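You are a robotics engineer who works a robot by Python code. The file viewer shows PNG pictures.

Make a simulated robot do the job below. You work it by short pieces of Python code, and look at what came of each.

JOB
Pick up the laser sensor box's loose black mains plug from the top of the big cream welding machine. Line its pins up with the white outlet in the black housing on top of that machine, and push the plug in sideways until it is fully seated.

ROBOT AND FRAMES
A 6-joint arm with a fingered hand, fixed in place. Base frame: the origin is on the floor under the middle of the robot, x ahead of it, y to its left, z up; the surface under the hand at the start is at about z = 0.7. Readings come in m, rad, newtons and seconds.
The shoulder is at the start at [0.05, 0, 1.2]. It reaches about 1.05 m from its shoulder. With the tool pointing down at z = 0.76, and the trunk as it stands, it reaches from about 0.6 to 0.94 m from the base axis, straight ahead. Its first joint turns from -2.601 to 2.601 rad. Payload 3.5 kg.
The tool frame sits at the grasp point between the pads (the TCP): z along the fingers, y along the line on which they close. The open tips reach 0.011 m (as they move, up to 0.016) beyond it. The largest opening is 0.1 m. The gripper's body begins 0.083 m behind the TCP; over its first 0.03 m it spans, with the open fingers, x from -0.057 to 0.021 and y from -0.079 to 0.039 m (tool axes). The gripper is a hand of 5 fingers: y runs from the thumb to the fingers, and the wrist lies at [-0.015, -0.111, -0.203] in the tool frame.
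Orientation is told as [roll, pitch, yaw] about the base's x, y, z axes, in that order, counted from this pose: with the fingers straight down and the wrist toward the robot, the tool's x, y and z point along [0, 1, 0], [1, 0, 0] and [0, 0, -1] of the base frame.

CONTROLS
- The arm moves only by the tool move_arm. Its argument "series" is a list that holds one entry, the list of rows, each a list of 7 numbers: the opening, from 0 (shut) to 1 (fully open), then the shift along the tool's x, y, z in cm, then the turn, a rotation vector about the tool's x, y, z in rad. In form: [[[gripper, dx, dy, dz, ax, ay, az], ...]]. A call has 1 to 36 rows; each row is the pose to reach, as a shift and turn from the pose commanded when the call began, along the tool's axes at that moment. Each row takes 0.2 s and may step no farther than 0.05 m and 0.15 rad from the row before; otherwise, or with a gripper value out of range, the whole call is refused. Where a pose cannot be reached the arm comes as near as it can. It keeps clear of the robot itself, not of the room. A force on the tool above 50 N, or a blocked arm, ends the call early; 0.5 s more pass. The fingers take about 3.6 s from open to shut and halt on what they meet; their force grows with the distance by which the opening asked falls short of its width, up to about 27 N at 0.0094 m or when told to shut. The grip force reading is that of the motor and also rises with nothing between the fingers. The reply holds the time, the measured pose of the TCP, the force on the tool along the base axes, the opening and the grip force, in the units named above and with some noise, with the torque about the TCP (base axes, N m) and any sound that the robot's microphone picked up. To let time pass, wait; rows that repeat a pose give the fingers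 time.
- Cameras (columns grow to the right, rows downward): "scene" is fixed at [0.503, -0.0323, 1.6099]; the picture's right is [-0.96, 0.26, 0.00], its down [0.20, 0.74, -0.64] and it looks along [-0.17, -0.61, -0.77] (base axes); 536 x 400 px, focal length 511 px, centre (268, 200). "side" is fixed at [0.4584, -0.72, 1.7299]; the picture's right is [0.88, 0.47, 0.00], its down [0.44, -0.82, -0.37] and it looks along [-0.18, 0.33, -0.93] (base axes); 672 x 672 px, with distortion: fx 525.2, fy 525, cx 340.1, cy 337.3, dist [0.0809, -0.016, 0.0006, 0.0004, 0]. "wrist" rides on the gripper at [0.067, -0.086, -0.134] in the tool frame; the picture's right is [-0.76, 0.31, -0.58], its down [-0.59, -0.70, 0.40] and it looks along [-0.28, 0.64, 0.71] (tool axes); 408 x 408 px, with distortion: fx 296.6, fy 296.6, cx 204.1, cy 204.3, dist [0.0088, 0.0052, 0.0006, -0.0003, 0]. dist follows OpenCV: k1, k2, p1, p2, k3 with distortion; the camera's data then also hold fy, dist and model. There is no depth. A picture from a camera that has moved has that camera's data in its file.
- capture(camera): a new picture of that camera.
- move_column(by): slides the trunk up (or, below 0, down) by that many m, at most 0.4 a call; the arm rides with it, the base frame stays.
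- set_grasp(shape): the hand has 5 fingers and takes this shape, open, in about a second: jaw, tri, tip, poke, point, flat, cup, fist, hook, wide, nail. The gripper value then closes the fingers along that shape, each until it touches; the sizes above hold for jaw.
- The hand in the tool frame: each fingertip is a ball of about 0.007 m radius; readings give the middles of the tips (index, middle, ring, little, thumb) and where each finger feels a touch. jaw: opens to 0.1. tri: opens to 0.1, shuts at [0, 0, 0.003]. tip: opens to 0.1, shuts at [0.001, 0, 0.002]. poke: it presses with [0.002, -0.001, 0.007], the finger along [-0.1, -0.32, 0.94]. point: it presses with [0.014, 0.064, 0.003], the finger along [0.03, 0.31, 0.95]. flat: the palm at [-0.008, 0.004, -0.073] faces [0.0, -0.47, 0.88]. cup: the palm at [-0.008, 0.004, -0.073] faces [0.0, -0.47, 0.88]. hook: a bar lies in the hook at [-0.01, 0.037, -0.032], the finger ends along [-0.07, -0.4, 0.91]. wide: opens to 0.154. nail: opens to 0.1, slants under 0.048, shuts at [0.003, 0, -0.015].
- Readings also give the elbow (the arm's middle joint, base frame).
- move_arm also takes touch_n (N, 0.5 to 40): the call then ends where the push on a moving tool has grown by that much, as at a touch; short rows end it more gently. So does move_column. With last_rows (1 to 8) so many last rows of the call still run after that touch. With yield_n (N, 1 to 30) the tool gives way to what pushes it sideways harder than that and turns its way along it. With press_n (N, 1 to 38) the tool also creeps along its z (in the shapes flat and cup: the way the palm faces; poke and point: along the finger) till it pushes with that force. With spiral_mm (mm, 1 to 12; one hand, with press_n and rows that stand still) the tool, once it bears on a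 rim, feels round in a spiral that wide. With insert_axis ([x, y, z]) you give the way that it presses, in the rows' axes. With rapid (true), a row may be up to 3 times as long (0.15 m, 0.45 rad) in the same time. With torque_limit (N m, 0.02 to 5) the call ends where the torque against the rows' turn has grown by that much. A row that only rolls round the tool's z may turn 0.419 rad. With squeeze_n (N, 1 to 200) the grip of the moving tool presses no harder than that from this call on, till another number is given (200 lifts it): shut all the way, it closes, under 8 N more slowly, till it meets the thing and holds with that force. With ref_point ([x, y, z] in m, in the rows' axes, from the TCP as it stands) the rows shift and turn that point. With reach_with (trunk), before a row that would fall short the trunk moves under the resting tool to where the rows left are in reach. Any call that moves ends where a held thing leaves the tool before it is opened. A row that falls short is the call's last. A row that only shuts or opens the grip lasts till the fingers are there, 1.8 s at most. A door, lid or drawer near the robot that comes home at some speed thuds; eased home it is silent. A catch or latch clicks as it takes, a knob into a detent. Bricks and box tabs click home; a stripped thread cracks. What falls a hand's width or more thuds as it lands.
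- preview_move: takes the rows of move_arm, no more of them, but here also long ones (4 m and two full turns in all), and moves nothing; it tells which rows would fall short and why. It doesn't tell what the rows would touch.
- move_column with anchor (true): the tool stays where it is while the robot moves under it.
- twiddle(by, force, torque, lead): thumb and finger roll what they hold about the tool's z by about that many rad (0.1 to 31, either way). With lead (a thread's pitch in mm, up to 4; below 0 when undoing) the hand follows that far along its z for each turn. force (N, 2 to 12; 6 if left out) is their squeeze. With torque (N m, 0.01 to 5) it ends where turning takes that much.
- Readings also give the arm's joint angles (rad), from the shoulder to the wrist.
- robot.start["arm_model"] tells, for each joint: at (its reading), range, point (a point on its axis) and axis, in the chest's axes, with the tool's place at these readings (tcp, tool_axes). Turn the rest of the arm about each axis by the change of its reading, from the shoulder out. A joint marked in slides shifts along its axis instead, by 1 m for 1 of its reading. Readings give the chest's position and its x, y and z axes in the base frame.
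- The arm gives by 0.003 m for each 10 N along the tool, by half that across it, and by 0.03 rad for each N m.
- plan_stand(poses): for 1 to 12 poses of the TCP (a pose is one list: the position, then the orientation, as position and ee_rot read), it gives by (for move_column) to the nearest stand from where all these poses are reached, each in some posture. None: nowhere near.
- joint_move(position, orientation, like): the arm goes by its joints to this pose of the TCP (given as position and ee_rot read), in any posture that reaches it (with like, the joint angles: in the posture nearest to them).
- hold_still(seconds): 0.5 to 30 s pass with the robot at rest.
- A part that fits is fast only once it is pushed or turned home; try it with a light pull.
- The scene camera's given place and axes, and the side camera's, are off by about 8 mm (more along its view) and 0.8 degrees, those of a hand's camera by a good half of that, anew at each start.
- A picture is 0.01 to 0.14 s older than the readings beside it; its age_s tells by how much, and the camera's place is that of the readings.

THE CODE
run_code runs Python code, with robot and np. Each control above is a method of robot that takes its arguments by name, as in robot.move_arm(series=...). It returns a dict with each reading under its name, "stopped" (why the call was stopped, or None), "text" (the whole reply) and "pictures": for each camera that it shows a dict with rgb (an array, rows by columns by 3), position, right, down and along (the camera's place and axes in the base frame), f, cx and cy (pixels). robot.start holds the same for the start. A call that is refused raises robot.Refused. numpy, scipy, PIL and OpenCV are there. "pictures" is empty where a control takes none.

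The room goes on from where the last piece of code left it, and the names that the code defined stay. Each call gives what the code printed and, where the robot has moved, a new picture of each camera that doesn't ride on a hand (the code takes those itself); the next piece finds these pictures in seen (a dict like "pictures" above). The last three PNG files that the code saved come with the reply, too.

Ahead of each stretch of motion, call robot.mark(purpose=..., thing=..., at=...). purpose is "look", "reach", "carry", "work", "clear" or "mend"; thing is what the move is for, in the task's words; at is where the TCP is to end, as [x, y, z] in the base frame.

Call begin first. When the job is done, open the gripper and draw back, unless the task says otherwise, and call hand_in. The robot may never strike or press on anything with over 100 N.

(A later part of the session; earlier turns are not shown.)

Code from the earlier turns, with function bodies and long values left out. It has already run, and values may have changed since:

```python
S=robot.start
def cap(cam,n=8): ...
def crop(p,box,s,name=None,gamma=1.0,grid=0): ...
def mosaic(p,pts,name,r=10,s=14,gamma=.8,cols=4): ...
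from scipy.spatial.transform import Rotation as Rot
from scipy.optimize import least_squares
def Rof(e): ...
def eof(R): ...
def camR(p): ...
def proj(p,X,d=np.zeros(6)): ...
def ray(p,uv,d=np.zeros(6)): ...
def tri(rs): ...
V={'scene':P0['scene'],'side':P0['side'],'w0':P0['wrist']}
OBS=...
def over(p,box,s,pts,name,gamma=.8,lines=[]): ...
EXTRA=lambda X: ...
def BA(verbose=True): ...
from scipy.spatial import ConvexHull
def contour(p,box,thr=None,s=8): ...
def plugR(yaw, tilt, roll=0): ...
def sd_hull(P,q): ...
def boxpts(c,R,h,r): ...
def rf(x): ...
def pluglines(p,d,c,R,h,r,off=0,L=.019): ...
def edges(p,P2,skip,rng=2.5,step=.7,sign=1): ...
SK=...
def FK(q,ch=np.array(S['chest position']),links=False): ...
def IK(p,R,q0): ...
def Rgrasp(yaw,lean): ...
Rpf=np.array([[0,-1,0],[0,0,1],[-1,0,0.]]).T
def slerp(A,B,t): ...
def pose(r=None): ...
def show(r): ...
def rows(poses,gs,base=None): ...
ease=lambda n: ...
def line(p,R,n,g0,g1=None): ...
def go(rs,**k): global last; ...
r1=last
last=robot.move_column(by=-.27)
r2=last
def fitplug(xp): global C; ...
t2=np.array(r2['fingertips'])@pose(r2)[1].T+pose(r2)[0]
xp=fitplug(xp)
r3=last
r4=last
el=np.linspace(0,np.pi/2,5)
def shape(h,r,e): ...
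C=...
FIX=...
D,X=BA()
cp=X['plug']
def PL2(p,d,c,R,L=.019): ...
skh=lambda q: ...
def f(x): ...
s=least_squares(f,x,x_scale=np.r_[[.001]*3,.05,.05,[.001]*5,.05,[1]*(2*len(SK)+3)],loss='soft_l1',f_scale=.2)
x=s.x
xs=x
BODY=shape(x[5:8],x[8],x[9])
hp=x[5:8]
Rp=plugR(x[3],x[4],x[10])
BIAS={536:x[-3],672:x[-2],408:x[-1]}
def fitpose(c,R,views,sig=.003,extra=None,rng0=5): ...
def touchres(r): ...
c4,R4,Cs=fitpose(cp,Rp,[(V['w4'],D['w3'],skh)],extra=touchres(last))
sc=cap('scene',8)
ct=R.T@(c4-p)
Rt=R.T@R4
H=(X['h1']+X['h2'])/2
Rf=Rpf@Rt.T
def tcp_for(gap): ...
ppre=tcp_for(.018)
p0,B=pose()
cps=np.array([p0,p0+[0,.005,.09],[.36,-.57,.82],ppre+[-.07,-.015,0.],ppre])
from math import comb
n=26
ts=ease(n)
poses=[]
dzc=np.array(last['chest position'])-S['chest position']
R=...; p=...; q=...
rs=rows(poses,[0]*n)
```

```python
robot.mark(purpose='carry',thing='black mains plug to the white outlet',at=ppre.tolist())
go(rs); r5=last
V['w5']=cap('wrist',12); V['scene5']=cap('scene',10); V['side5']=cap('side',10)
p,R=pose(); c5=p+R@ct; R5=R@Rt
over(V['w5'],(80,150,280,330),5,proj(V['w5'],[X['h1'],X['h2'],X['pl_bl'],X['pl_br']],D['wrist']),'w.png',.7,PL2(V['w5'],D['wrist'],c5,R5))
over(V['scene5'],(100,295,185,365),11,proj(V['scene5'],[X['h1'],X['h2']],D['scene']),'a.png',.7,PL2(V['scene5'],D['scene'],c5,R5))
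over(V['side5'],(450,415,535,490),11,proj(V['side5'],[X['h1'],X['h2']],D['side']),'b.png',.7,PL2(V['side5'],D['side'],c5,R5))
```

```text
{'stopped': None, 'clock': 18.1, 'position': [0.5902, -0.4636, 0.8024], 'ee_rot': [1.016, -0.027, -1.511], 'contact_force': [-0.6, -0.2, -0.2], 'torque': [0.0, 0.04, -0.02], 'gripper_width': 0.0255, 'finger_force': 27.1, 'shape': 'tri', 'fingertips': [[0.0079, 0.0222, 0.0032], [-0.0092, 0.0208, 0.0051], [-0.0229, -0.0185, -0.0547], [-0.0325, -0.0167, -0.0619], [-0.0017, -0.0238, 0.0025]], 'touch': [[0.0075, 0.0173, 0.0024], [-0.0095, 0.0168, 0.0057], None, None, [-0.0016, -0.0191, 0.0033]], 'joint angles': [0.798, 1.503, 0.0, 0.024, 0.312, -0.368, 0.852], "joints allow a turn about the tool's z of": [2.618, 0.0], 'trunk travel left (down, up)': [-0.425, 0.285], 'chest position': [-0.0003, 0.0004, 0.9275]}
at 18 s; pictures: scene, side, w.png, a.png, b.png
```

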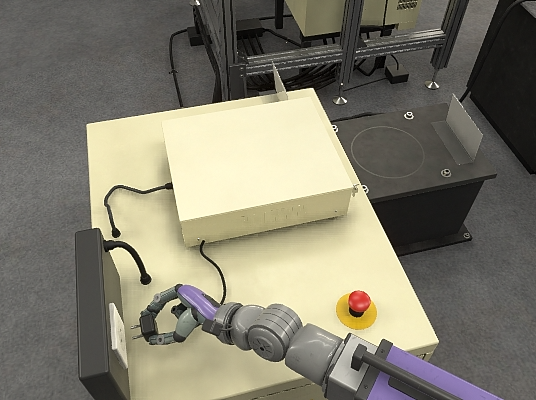

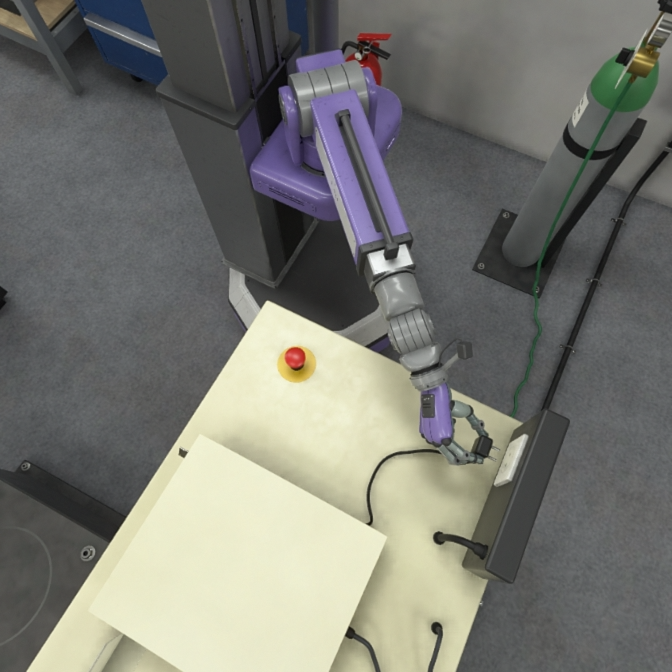

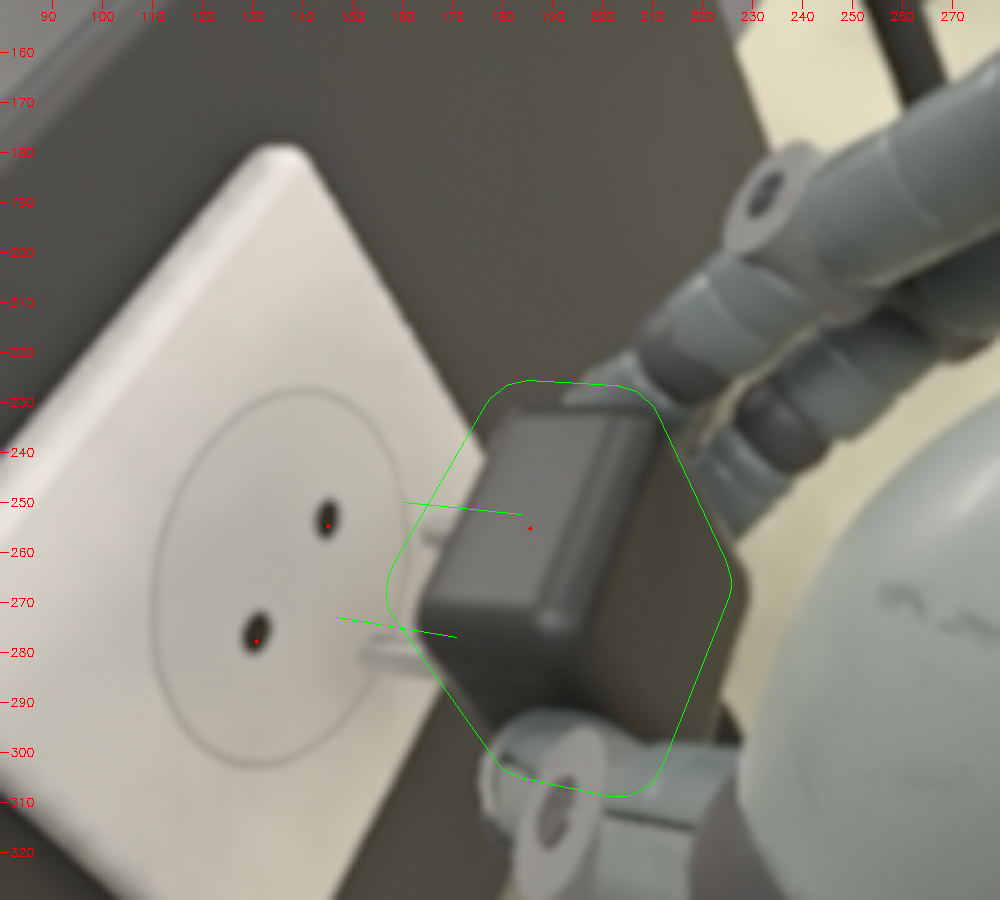

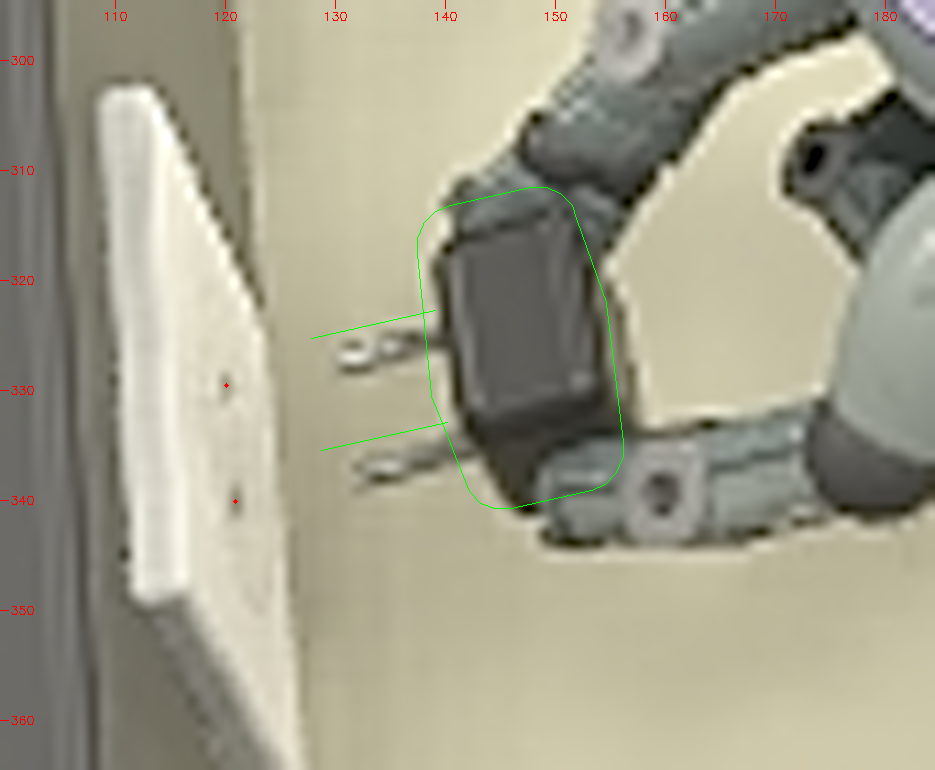

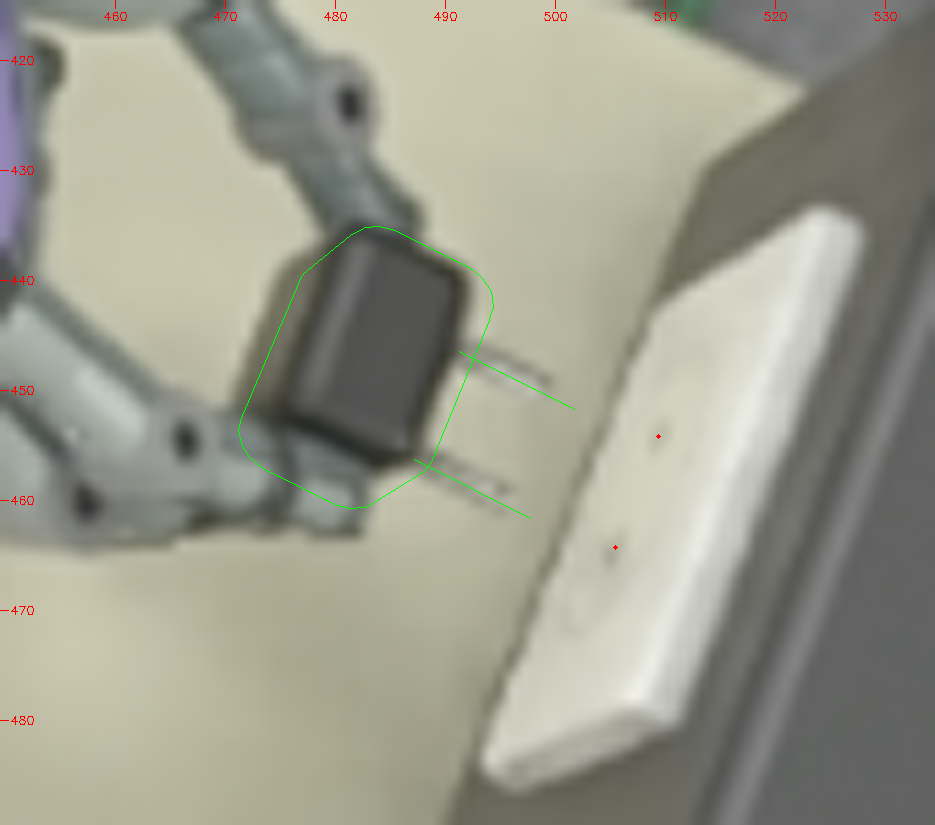

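```python
def toolpose(pw):
    Rc=camR(pw)@CT_R.T; return pw['position']-Rc@CT_p,Rc
pairs=[(V['w0'],S),(V['w2'],r2),(V['w3'],r3),(V['w4'],r4),(V['w1'],r1),(V['w5'],r5)]
for pw,r in pairs:
    p,R=pose(r); print(R.T@(pw['position']-p),Rot.from_matrix(R.T@camR(pw)).as_rotvec())
CT_p=np.mean([pose(r)[1].T@(pw['position']-pose(r)[0]) for pw,r in pairs[:4]],0); CT_R=Rot.from_matrix([pose(r)[1].T@camR(pw) for pw,r in pairs[:4]]).mean().as_matrix()
V['w5']=cap('wrist',12); p,R=toolpose(V['w5']); print(p,eof(R))
crop(V['w5'],(120,240,180,295),16,'w.png',1,5); crop(V['scene5'],(114,310,162,348),20,'a.png',1,5); crop(V['side5'],(467,430,515,470),20,'b.png',1,5);
def blob(p,u,r):
    g=p['f32'].mean(2); x0,y0=int(round(u[0])),int(round(u[1])); a=g[y0-r:y0+r+1,x0-r:x0+r+1]; bg=np.median(a); w=np.clip(bg-a-.3*(bg-a.min()),0,None)
    yy,xx=np.mgrid[y0-r:y0+r+1,x0-r:x0+r+1]; return np.array([(w*xx).sum(),(w*yy).sum()])/w.sum()
print(blob(V['w5'],(131,276),7),blob(V['w5'],(145,253),7))
```

```text
[ 0.0674 -0.0845 -0.1357] [-0.6574  0.7955  2.4227]
[ 0.0668 -0.0849 -0.1339] [-0.6563  0.7908  2.4226]
[ 0.0675 -0.087  -0.1358] [-0.6556  0.7971  2.4238]
[ 0.0677 -0.0868 -0.1359] [-0.6566  0.7949  2.4232]
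[ 0.0674 -0.0871 -0.1343] [-0.6553  0.7921  2.4236]
[ 0.0656 -0.0855 -0.1357] [-0.6566  0.7988  2.4256]
[ 0.5889 -0.4642  0.8012] [ 1.0182 -0.0264 -1.5148]
[130.8284 276.1335] [144.9875 253.4444]
at 18 s; pictures: w.png, a.png, b.png
```

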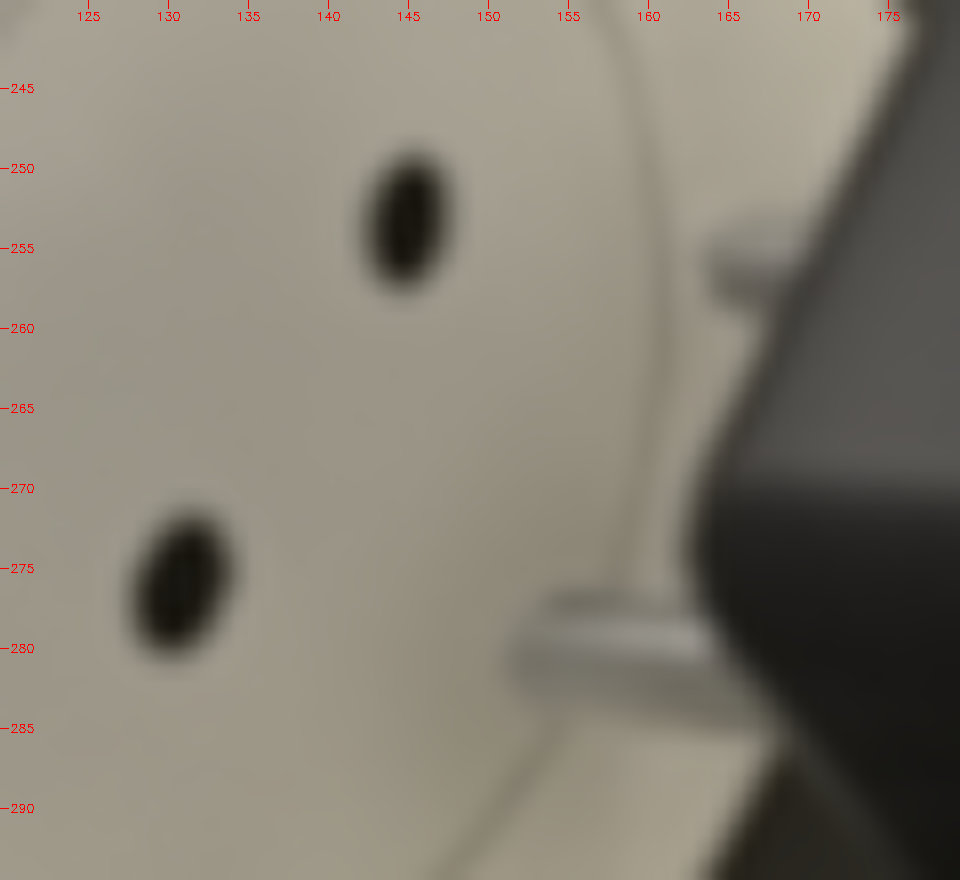

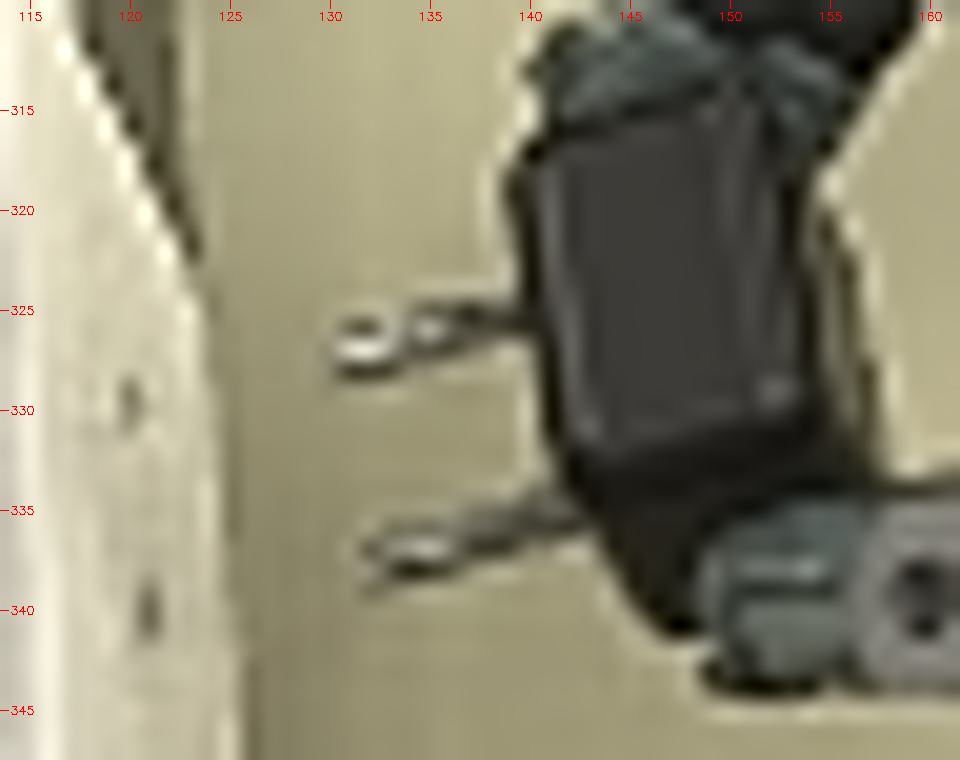

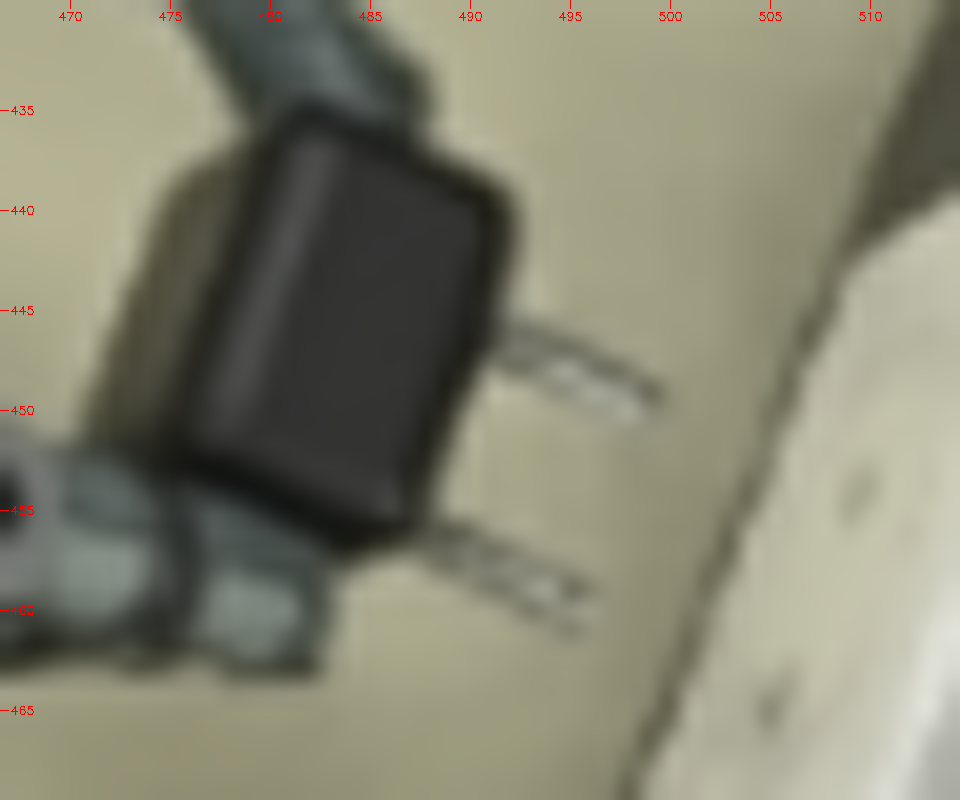

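```python
OBS['h1']['w5']=tuple(blob(V['w5'],(131,276),7)); OBS['h2']['w5']=tuple(blob(V['w5'],(145,253),7))
EXTRA=lambda X:[(np.linalg.norm(X['h1']-X['h2'])-.019)/.0002]
D,X=BA(False); print(X['h1'],X['h2'],X['pl_bl'],X['pl_br'],X['boxA'],X['boxB'],D['wrist'],D['w5']-D['wrist'])
H=(X['h1']+X['h2'])/2
def anch(k,ko):
    p=dict(V[k]); o=np.mean([np.array(OBS[h][ko][:2])-proj(p,X[h],D[k])[0] for h in('h1','h2')],0); p['cx']+=o[0]; p['cy']+=o[1]; print(k,o); return p
vw,vs,vd=anch('w5','w5'),anch('scene5','scene'),anch('side5','side')
PINS=[(vw,D['w5'],-1,(153.2,280.05),(163,281.2)),(vw,D['w5'],1,(165,255.6),None),(vs,D['scene'],1,(130.2,327.2),(138,325.5)),(vs,D['scene'],-1,(131.5,337.7),(140,335.7)),(vd,D['side'],-1,(499.3,450.1),(492,446.6)),(vd,D['side'],1,(495.8,460.2),(489,456.8))]
for s_ in(-1,1): print('pin tip - hole',tri([ray(p,t,d) for p,d,k,t,a in PINS if k==s_])-X['h1' if s_<0 else 'h2'])
def pinres(c,R):
    r=[]
    for p,d,k,t,a in PINS:
        b_,e_=proj(p,c+np.array([[k*.0095,0,-.012],[k*.0095,0,-.031]])@R.T,d); e=(e_-b_)/np.linalg.norm(e_-b_); n=np.array([-e[1],e[0]])
        r+=[(e_-t)@n]*5+[(e_-t)@e*.5]*2
        if a: r+=[(e_-a)@n]*5
    return np.array(r)
s=least_squares(lambda x:np.r_[pinres(c5+x[:3],R5@Rot.from_rotvec(x[3:]).as_matrix()),x[3:]*20],np.zeros(6),x_scale=[.001]*3+[.05]*3); print(s.x)
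views=[(vw,D['w5'],lambda q:not((242<q[1]<285 and q[0]<185) or (262<q[1]<288 and q[0]>215))),
(vs,D['scene'],lambda q:not((q[0]<147 and q[1]>317 and not 323.5<q[1]<327.5 and not 333<q[1]<337) or (q[0]>152 and 319<q[1]<332))),
(vd,D['side'],lambda q:not((q[0]<478 and q[1]<450) or (q[0]>488.5 and q[1]<444) or (q[0]>486 and 448.5<q[1]<454)))]
c6,R6,Cs=fitpose(c5+s.x[:3],R5@Rot.from_rotvec(s.x[3:]).as_matrix(),views,extra=pinres,rng0=3)
print('centre-H',c6-H,'tips-H',c6-.031*R6[:,2]-H,'rot err (base)',Rot.from_matrix(R6@Rpf.T).as_rotvec())
p,R=pose(); print('in hand',R.T@(c6-p),(np.array(last['fingertips'])@R.T+p-c6)@R6,touchres(last)(c6,R6))
over(vw,(120,215,240,315),8,Cs[0],'w.png',.7,PL2(vw,D['w5'],c6,R6))
over(vs,(114,305,162,348),18,Cs[1],'a.png',.7,PL2(vs,D['scene'],c6,R6))
over(vd,(467,430,515,470),18,Cs[2],'b.png',.7,PL2(vd,D['side'],c6,R6))
```

```text
[ 0.6403 -0.4505  0.7981] [ 0.6403 -0.4696  0.7981] [ 0.6409 -0.418   0.7554] [ 0.6414 -0.5031  0.7553] [ 0.5099 -0.6683  0.8072] [ 0.1469 -0.6687  0.8074] [-0.0008 -0.0031 -0.0085  0.0027 -0.0013 -0.0005] [ 0.      0.0001 -0.     -0.0001  0.     -0.    ]
w5 [-0.0041 -0.0116]
scene5 [0.0002 0.0286]
side5 [ 0.0345 -0.051 ]
pin tip - hole [-0.0172 -0.0009 -0.0021]
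pin tip - hole [-0.0166 -0.001  -0.0013]
[-0.0031  0.001  -0.0048  0.0016  0.0148  0.0293]
fit [ 0.0007 -0.0007  0.0017 -0.0561  0.029   0.0086] 0.07114615446316919 0.17499656355690615
centre-H [-0.0472 -0.0021 -0.0001] tips-H [-0.0163 -0.0009 -0.0017] rot err (base) [-0.0359  0.0529  0.0407]
in hand [-0.0021 -0.0014  0.0048] [[ 0.0236  0.0094 -0.0038]
 [ 0.0222 -0.0065  0.0028]
 [-0.0159  0.0104  0.0625]
 [-0.0139  0.0054  0.0734]
 [-0.0224  0.0016  0.0023]] [1.0615 0.203  0.5937]
at 18 s; pictures: w.png, a.png, b.png
```

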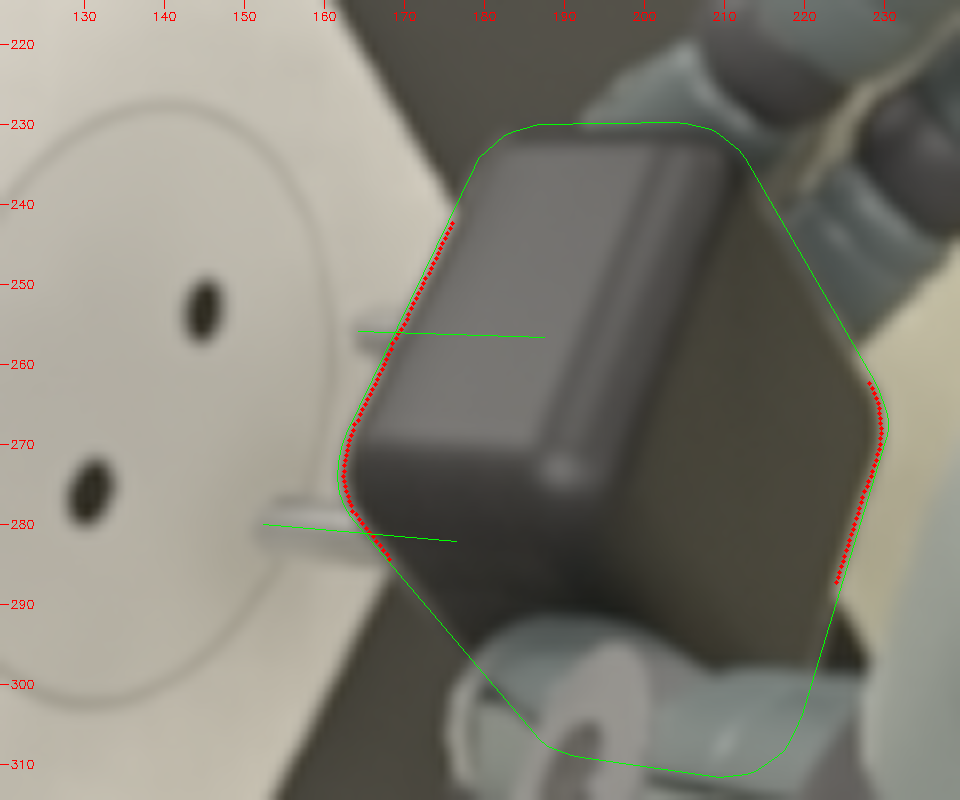

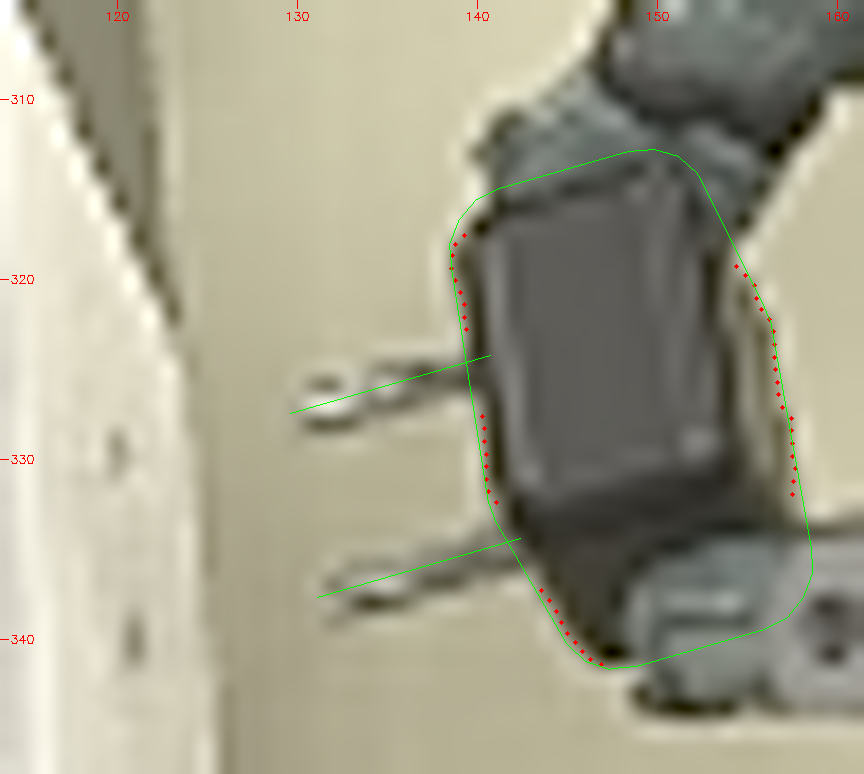

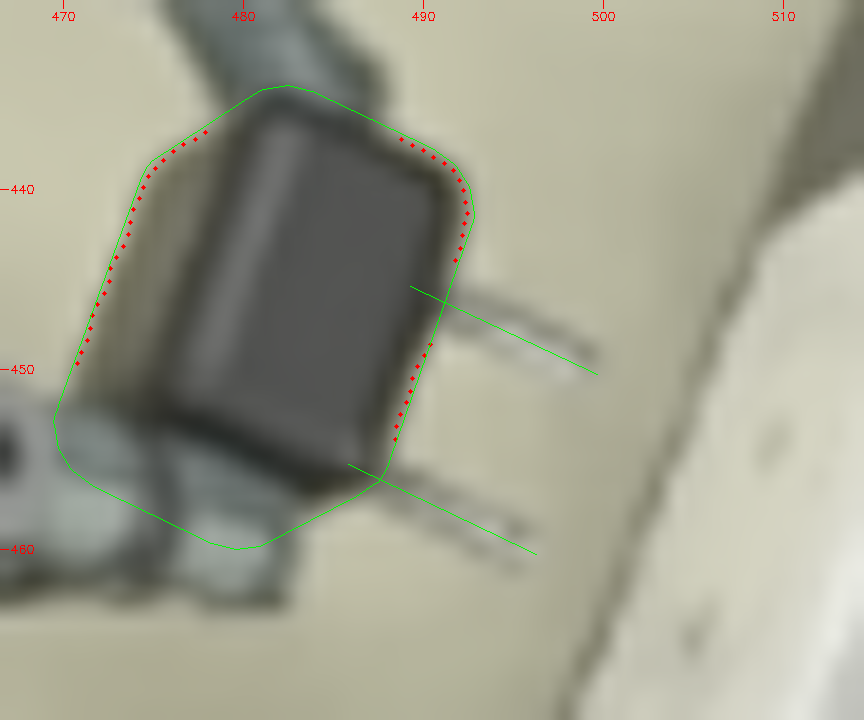

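```python
def target(c,Rc,gap,frac=1.):
    p,R=pose(); dR=Rot.from_rotvec(frac*Rot.from_matrix(Rpf@Rc.T).as_rotvec()).as_matrix(); tip=c-.031*Rc[:,2]
    return H-[gap,0,0]+dR@(p-tip),dR@R
pt,Rt_=target(c6,R6,.004); p,R=pose(); ct=R.T@(c6-p); Rt=R.T@R6
robot.mark(purpose='carry',thing='line the plug pins up with the white outlet',at=pt.tolist()); print(pt,eof(Rt_))
go(line(pt,Rt_,5,0)); r6=last
V['w6']=cap('wrist',12); V['scene6']=cap('scene',10); V['side6']=cap('side',10)
p,R=pose(); c7=p+R@ct; R7=R@Rt
for h in('h1','h2'): print(proj(V['w6'],X[h],D['wrist']))
def same(k,ref):
    p=dict(V[k]); p['cx']=ref['cx']; p['cy']=ref['cy']; return p
crop(V['w6'],(130,235,190,295),16,'w.png',1,5); crop(V['scene6'],(110,310,158,348),20,'a.png',1,5); crop(V['side6'],(472,433,520,473),20,'b.png',1,5);
```

```text
[ 0.6021 -0.4615  0.8023] [ 1.0703  0.0068 -1.5522]
{'stopped': None, 'clock': 19.5, 'position': [0.6018, -0.4609, 0.8013], 'ee_rot': [1.068, 0.008, -1.556], 'contact_force': [-0.1, 0.0, -0.6], 'torque': [0.0, 0.04, -0.02], 'gripper_width': 0.025, 'finger_force': 27.3, 'shape': 'tri', 'fingertips': [[0.0086, 0.0213, 0.0043], [-0.0093, 0.0201, 0.0053], [-0.0229, -0.0185, -0.0547], [-0.0325, -0.0167, -0.0619], [0.0009, -0.0231, 0.0033]], 'touch': [[0.0071, 0.0179, 0.0036], [-0.0085, 0.0163, 0.0049], None, None, [0.0013, -0.0186, 0.0031]], 'joint angles': [0.77, 1.491, 0.0, 0.03, 0.216, -0.328, 1.023], "joints allow a turn about the tool's z of": [2.618, 0.0], 'trunk travel left (down, up)': [-0.425, 0.285], 'chest position': [-0.0003, 0.0004, 0.9275]}
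[[148.2358 278.9058]]
[[160.2712 254.8793]]
at 20 s; pictures: scene, side, w.png, a.png, b.png
```

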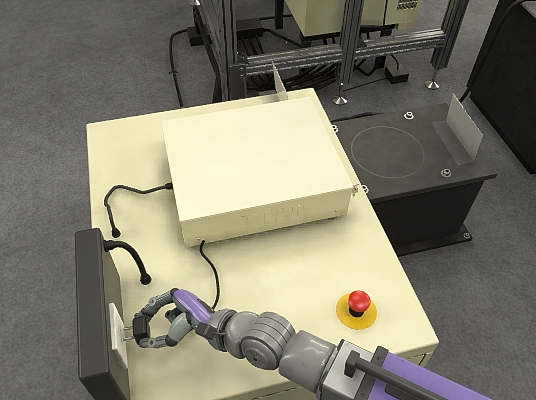

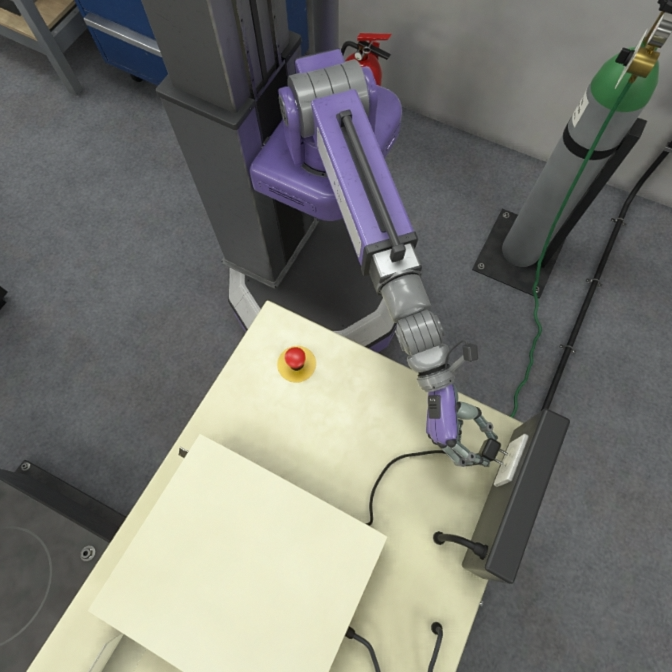

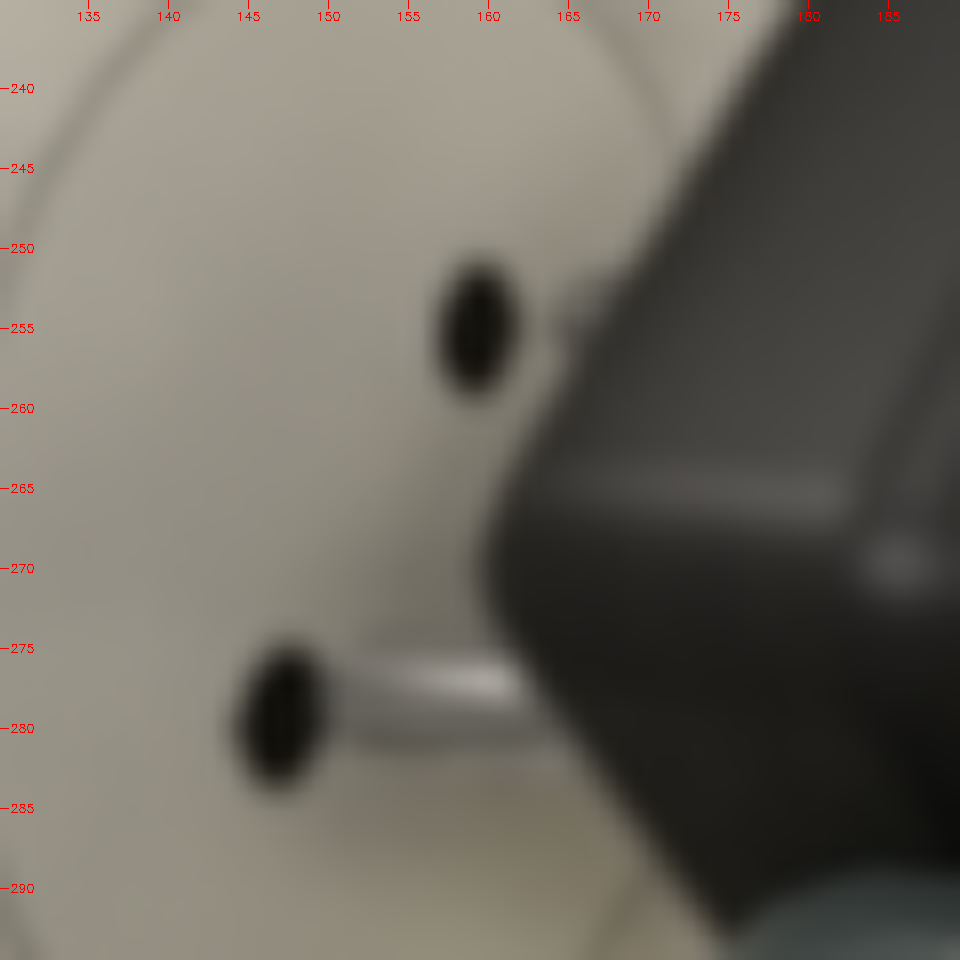

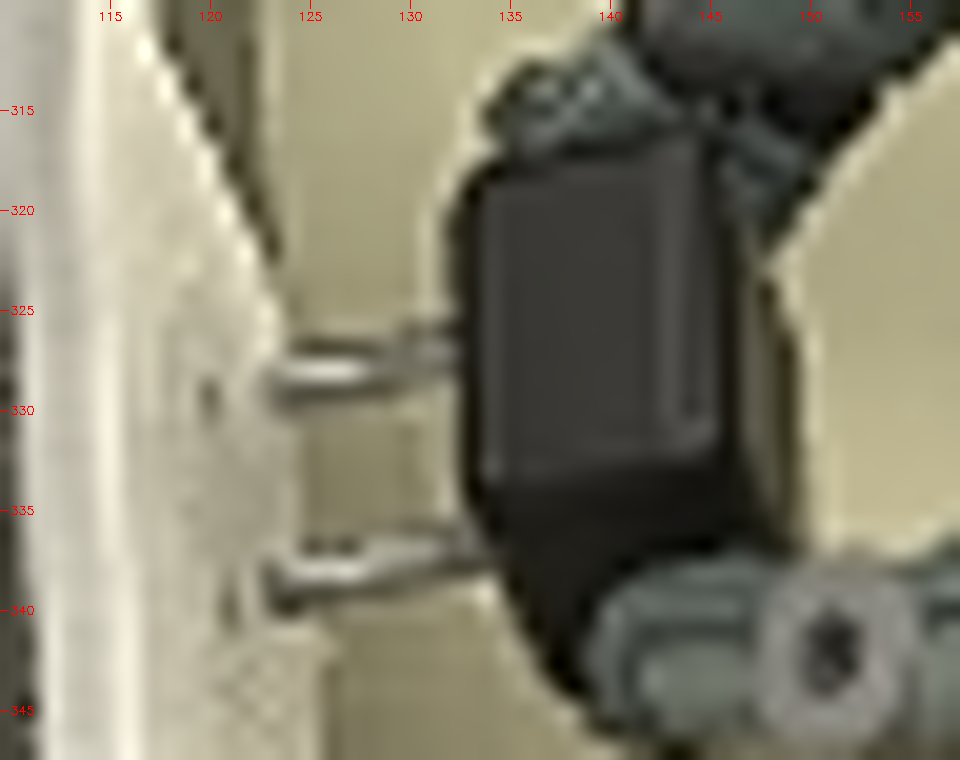

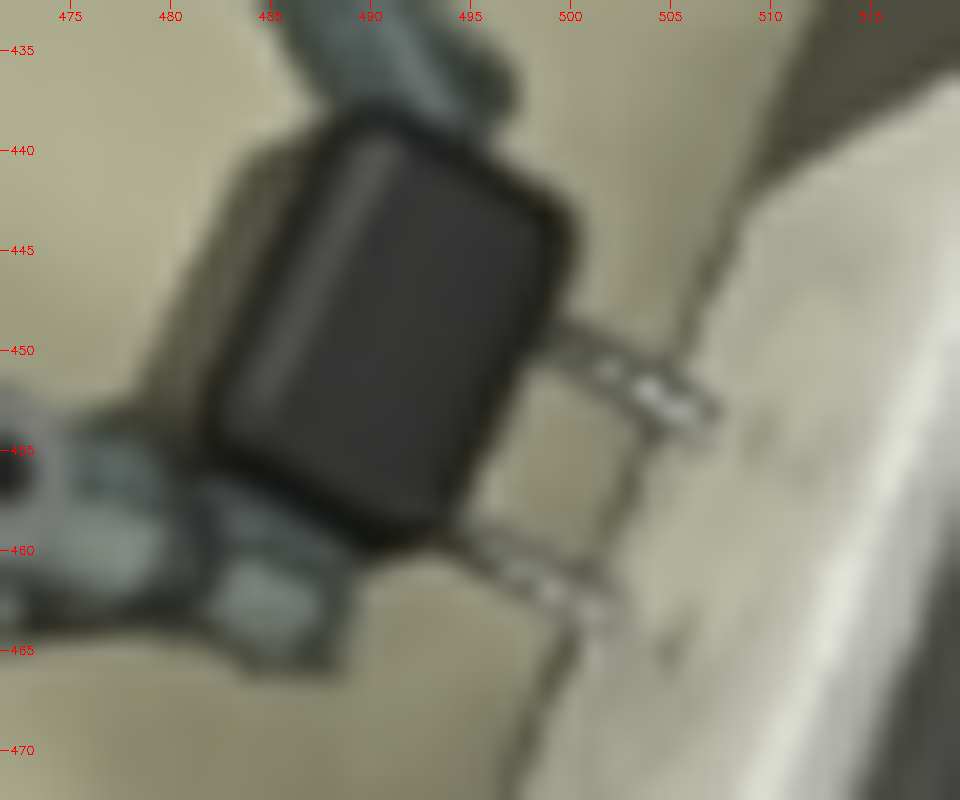

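```python
def anchw(k,us):
    p=dict(V[k]); o=[blob(p,u,5)-proj(p,X[h],D['wrist'])[0] for h,u in zip(('h1','h2'),us)]; print(o); o=np.mean(o,0); p['cx']+=o[0]; p['cy']+=o[1]; return p
vw6=anchw('w6',[(147,279),(159,255)]); vs6=same('scene6',vs); vd6=same('side6',vd); Dw=D['wrist']
PINS=[(vw6,Dw,-1,(152,277.8),(160,278)),(vw6,Dw,1,(165.5,254),None),(vs6,D['scene'],1,(122.7,328.4),(131,327.1)),(vs6,D['scene'],-1,(122.6,338.8),(132,337)),(vd6,D['side'],-1,(507,453.7),(500,449.7)),(vd6,D['side'],1,(502.6,463.8),(496,460.2))]
for s_ in(-1,1): print('pin tip - hole',tri([ray(p,t,d) for p,d,k,t,a in PINS if k==s_])-X['h1' if s_<0 else 'h2'])
s=least_squares(lambda x:np.r_[pinres(c7+x[:3],R7@Rot.from_rotvec(x[3:]).as_matrix()),x[3:]*20],np.zeros(6),x_scale=[.001]*3+[.05]*3); print(s.x)
views=[(vw6,Dw,lambda q:not((232<q[1]<290 and q[0]<181) or (262<q[1]<286 and q[0]>215))),
(vs6,D['scene'],lambda q:not((q[0]<138 and q[1]>318.5 and not 325<q[1]<329 and not 335<q[1]<338.5) or (q[0]>146 and 323<q[1]<336))),
(vd6,D['side'],lambda q:not((q[0]<487 and q[1]<451) or (q[0]>497 and q[1]<447) or (q[0]>493 and 451<q[1]<457.5)))]
c8,R8,Cs=fitpose(c7+s.x[:3],R7@Rot.from_rotvec(s.x[3:]).as_matrix(),views,extra=pinres,rng0=3)
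def rep(c,Rc):
    print('centre-H',c-H,'tips-H',c-.031*Rc[:,2]-H,'rot err (base)',Rot.from_matrix(Rc@Rpf.T).as_rotvec())
    p,R=pose(); print('in hand',R.T@(c-p),((np.array(last['fingertips'])@R.T+p-c)@Rc)[[0,1,4]])
rep(c8,R8)
over(vw6,(120,215,240,315),8,Cs[0],'w.png',.7,PL2(vw6,Dw,c8,R8))
over(vs6,(110,305,158,348),18,Cs[1],'a.png',.7,PL2(vs6,D['scene'],c8,R8))
over(vd6,(472,433,520,473),18,Cs[2],'b.png',.7,PL2(vd6,D['side'],c8,R8))
w=cap('wrist',4); print(np.abs(w['f32']-V['w6']['f32'])[220:310,140:235].mean())
```

```text
[array([-0.999 ,  0.4846]), array([-0.8271,  0.4162])]
pin tip - hole [-0.0035 -0.0012  0.0003]
pin tip - hole [-0.0043 -0.0015 -0.0005]
[ 0.0004 -0.001   0.0012 -0.0014 -0.0273 -0.0237]
fit [ 0.0007  0.0004  0.0005 -0.0292 -0.0217 -0.0368] 0.143195273741031 0.18426338523460625
centre-H [-0.0342  0.      0.0007] tips-H [-0.0033 -0.0016 -0.0003] rot err (base) [ 0.062   0.0326 -0.0524]
in hand [-0.0001 -0.0008  0.005 ] [[ 0.0214  0.0092 -0.0048]
 [ 0.0215 -0.0072  0.0025]
 [-0.0222  0.0004  0.0025]]
0.7554841
at 20 s; pictures: w.png, a.png, b.png
```

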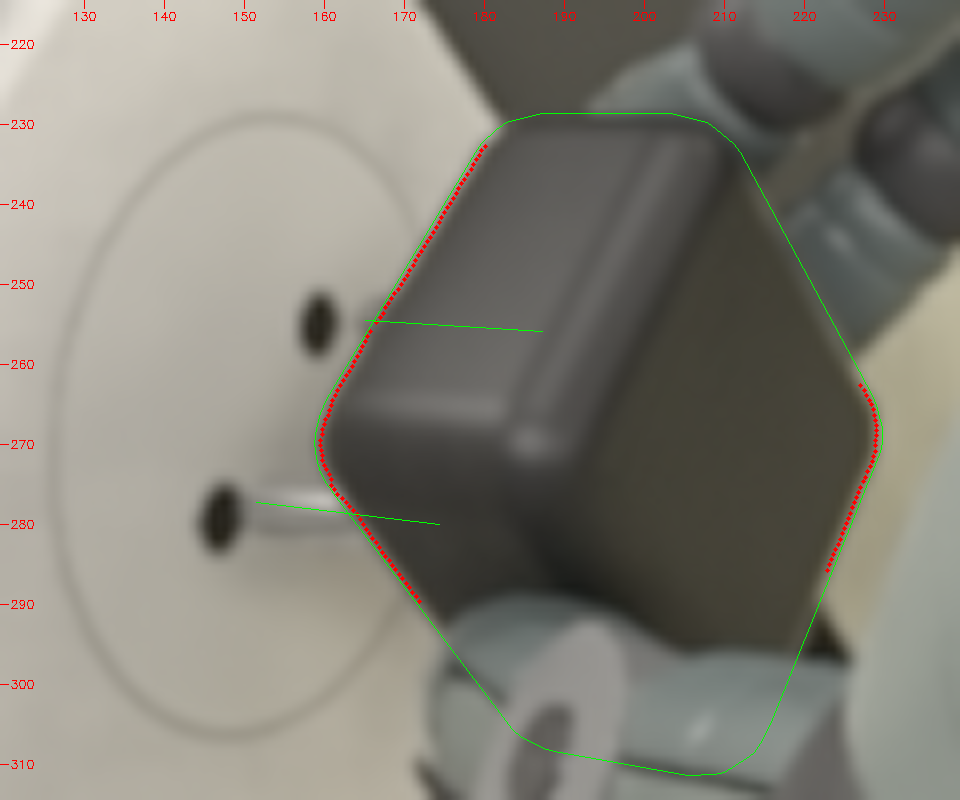

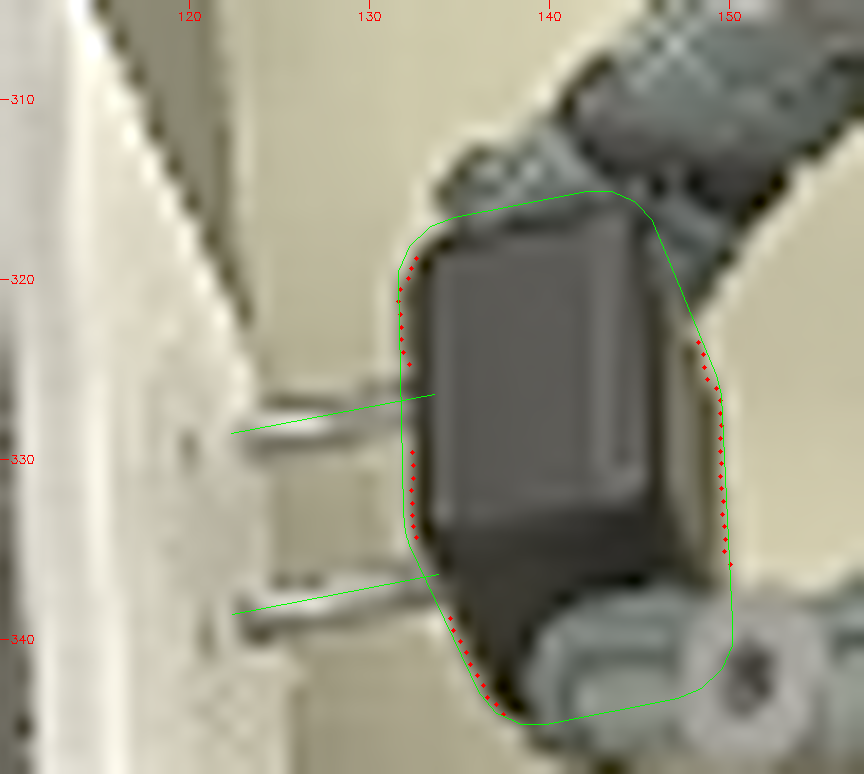

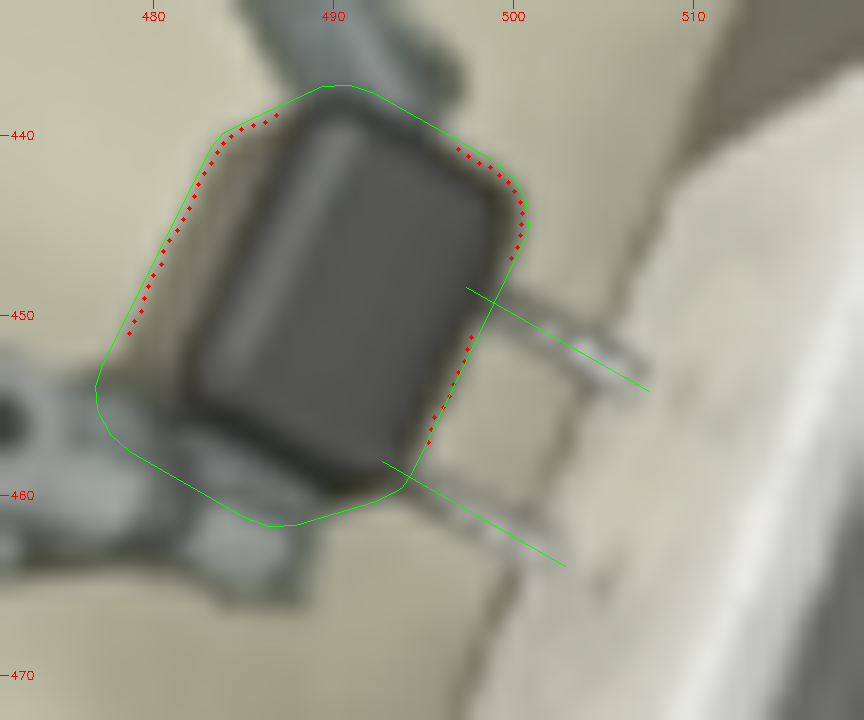

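```python
pt,Rt_=target(c8,R8,.0018,.7); p,R=pose(); ct=R.T@(c8-p); Rt=R.T@R8
robot.mark(purpose='carry',thing='line the plug pins up with the white outlet',at=pt.tolist()); print(pt,eof(Rt_))
go(line(pt,Rt_,3,0)); r7=last
V['w7']=cap('wrist',12); V['scene7']=cap('scene',10); V['side7']=cap('side',10)
p,R=pose(); c9=p+R@ct; R9=R@Rt
for h in('h1','h2'): print(proj(V['w7'],X[h],D['wrist']))
crop(V['w7'],(130,235,190,295),16,'w.png',1,5); crop(V['scene7'],(110,310,158,348),20,'a.png',1,5); crop(V['side7'],(472,433,520,473),20,'b.png',1,5);
```

```text
[ 0.6032 -0.4605  0.8008] [ 1.0893 -0.0361 -1.5196]
{'stopped': None, 'clock': 20.6, 'position': [0.6014, -0.4609, 0.8008], 'ee_rot': [1.094, -0.033, -1.519], 'contact_force': [-0.2, 0.7, -0.3], 'torque': [0.03, 0.04, -0.02], 'gripper_width': 0.0246, 'finger_force': 26.9, 'shape': 'tri', 'fingertips': [[0.0086, 0.0213, 0.0043], [-0.0093, 0.0201, 0.0053], [-0.0229, -0.0185, -0.0547], [-0.0325, -0.0167, -0.0619], [0.0009, -0.0231, 0.0033]], 'touch': [[0.0076, 0.0172, 0.0036], [-0.0094, 0.0162, 0.0054], None, None, [0.001, -0.0186, 0.003]], 'joint angles': [0.782, 1.471, 0.0, 0.028, 0.424, -0.279, 0.791], "joints allow a turn about the tool's z of": [2.618, 0.0], 'trunk travel left (down, up)': [-0.425, 0.285], 'chest position': [-0.0003, 0.0004, 0.9275]}
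[[150.7844 276.0386]]
[[164.0349 252.9615]]
at 21 s; pictures: scene, side, w.png, a.png, b.png
```

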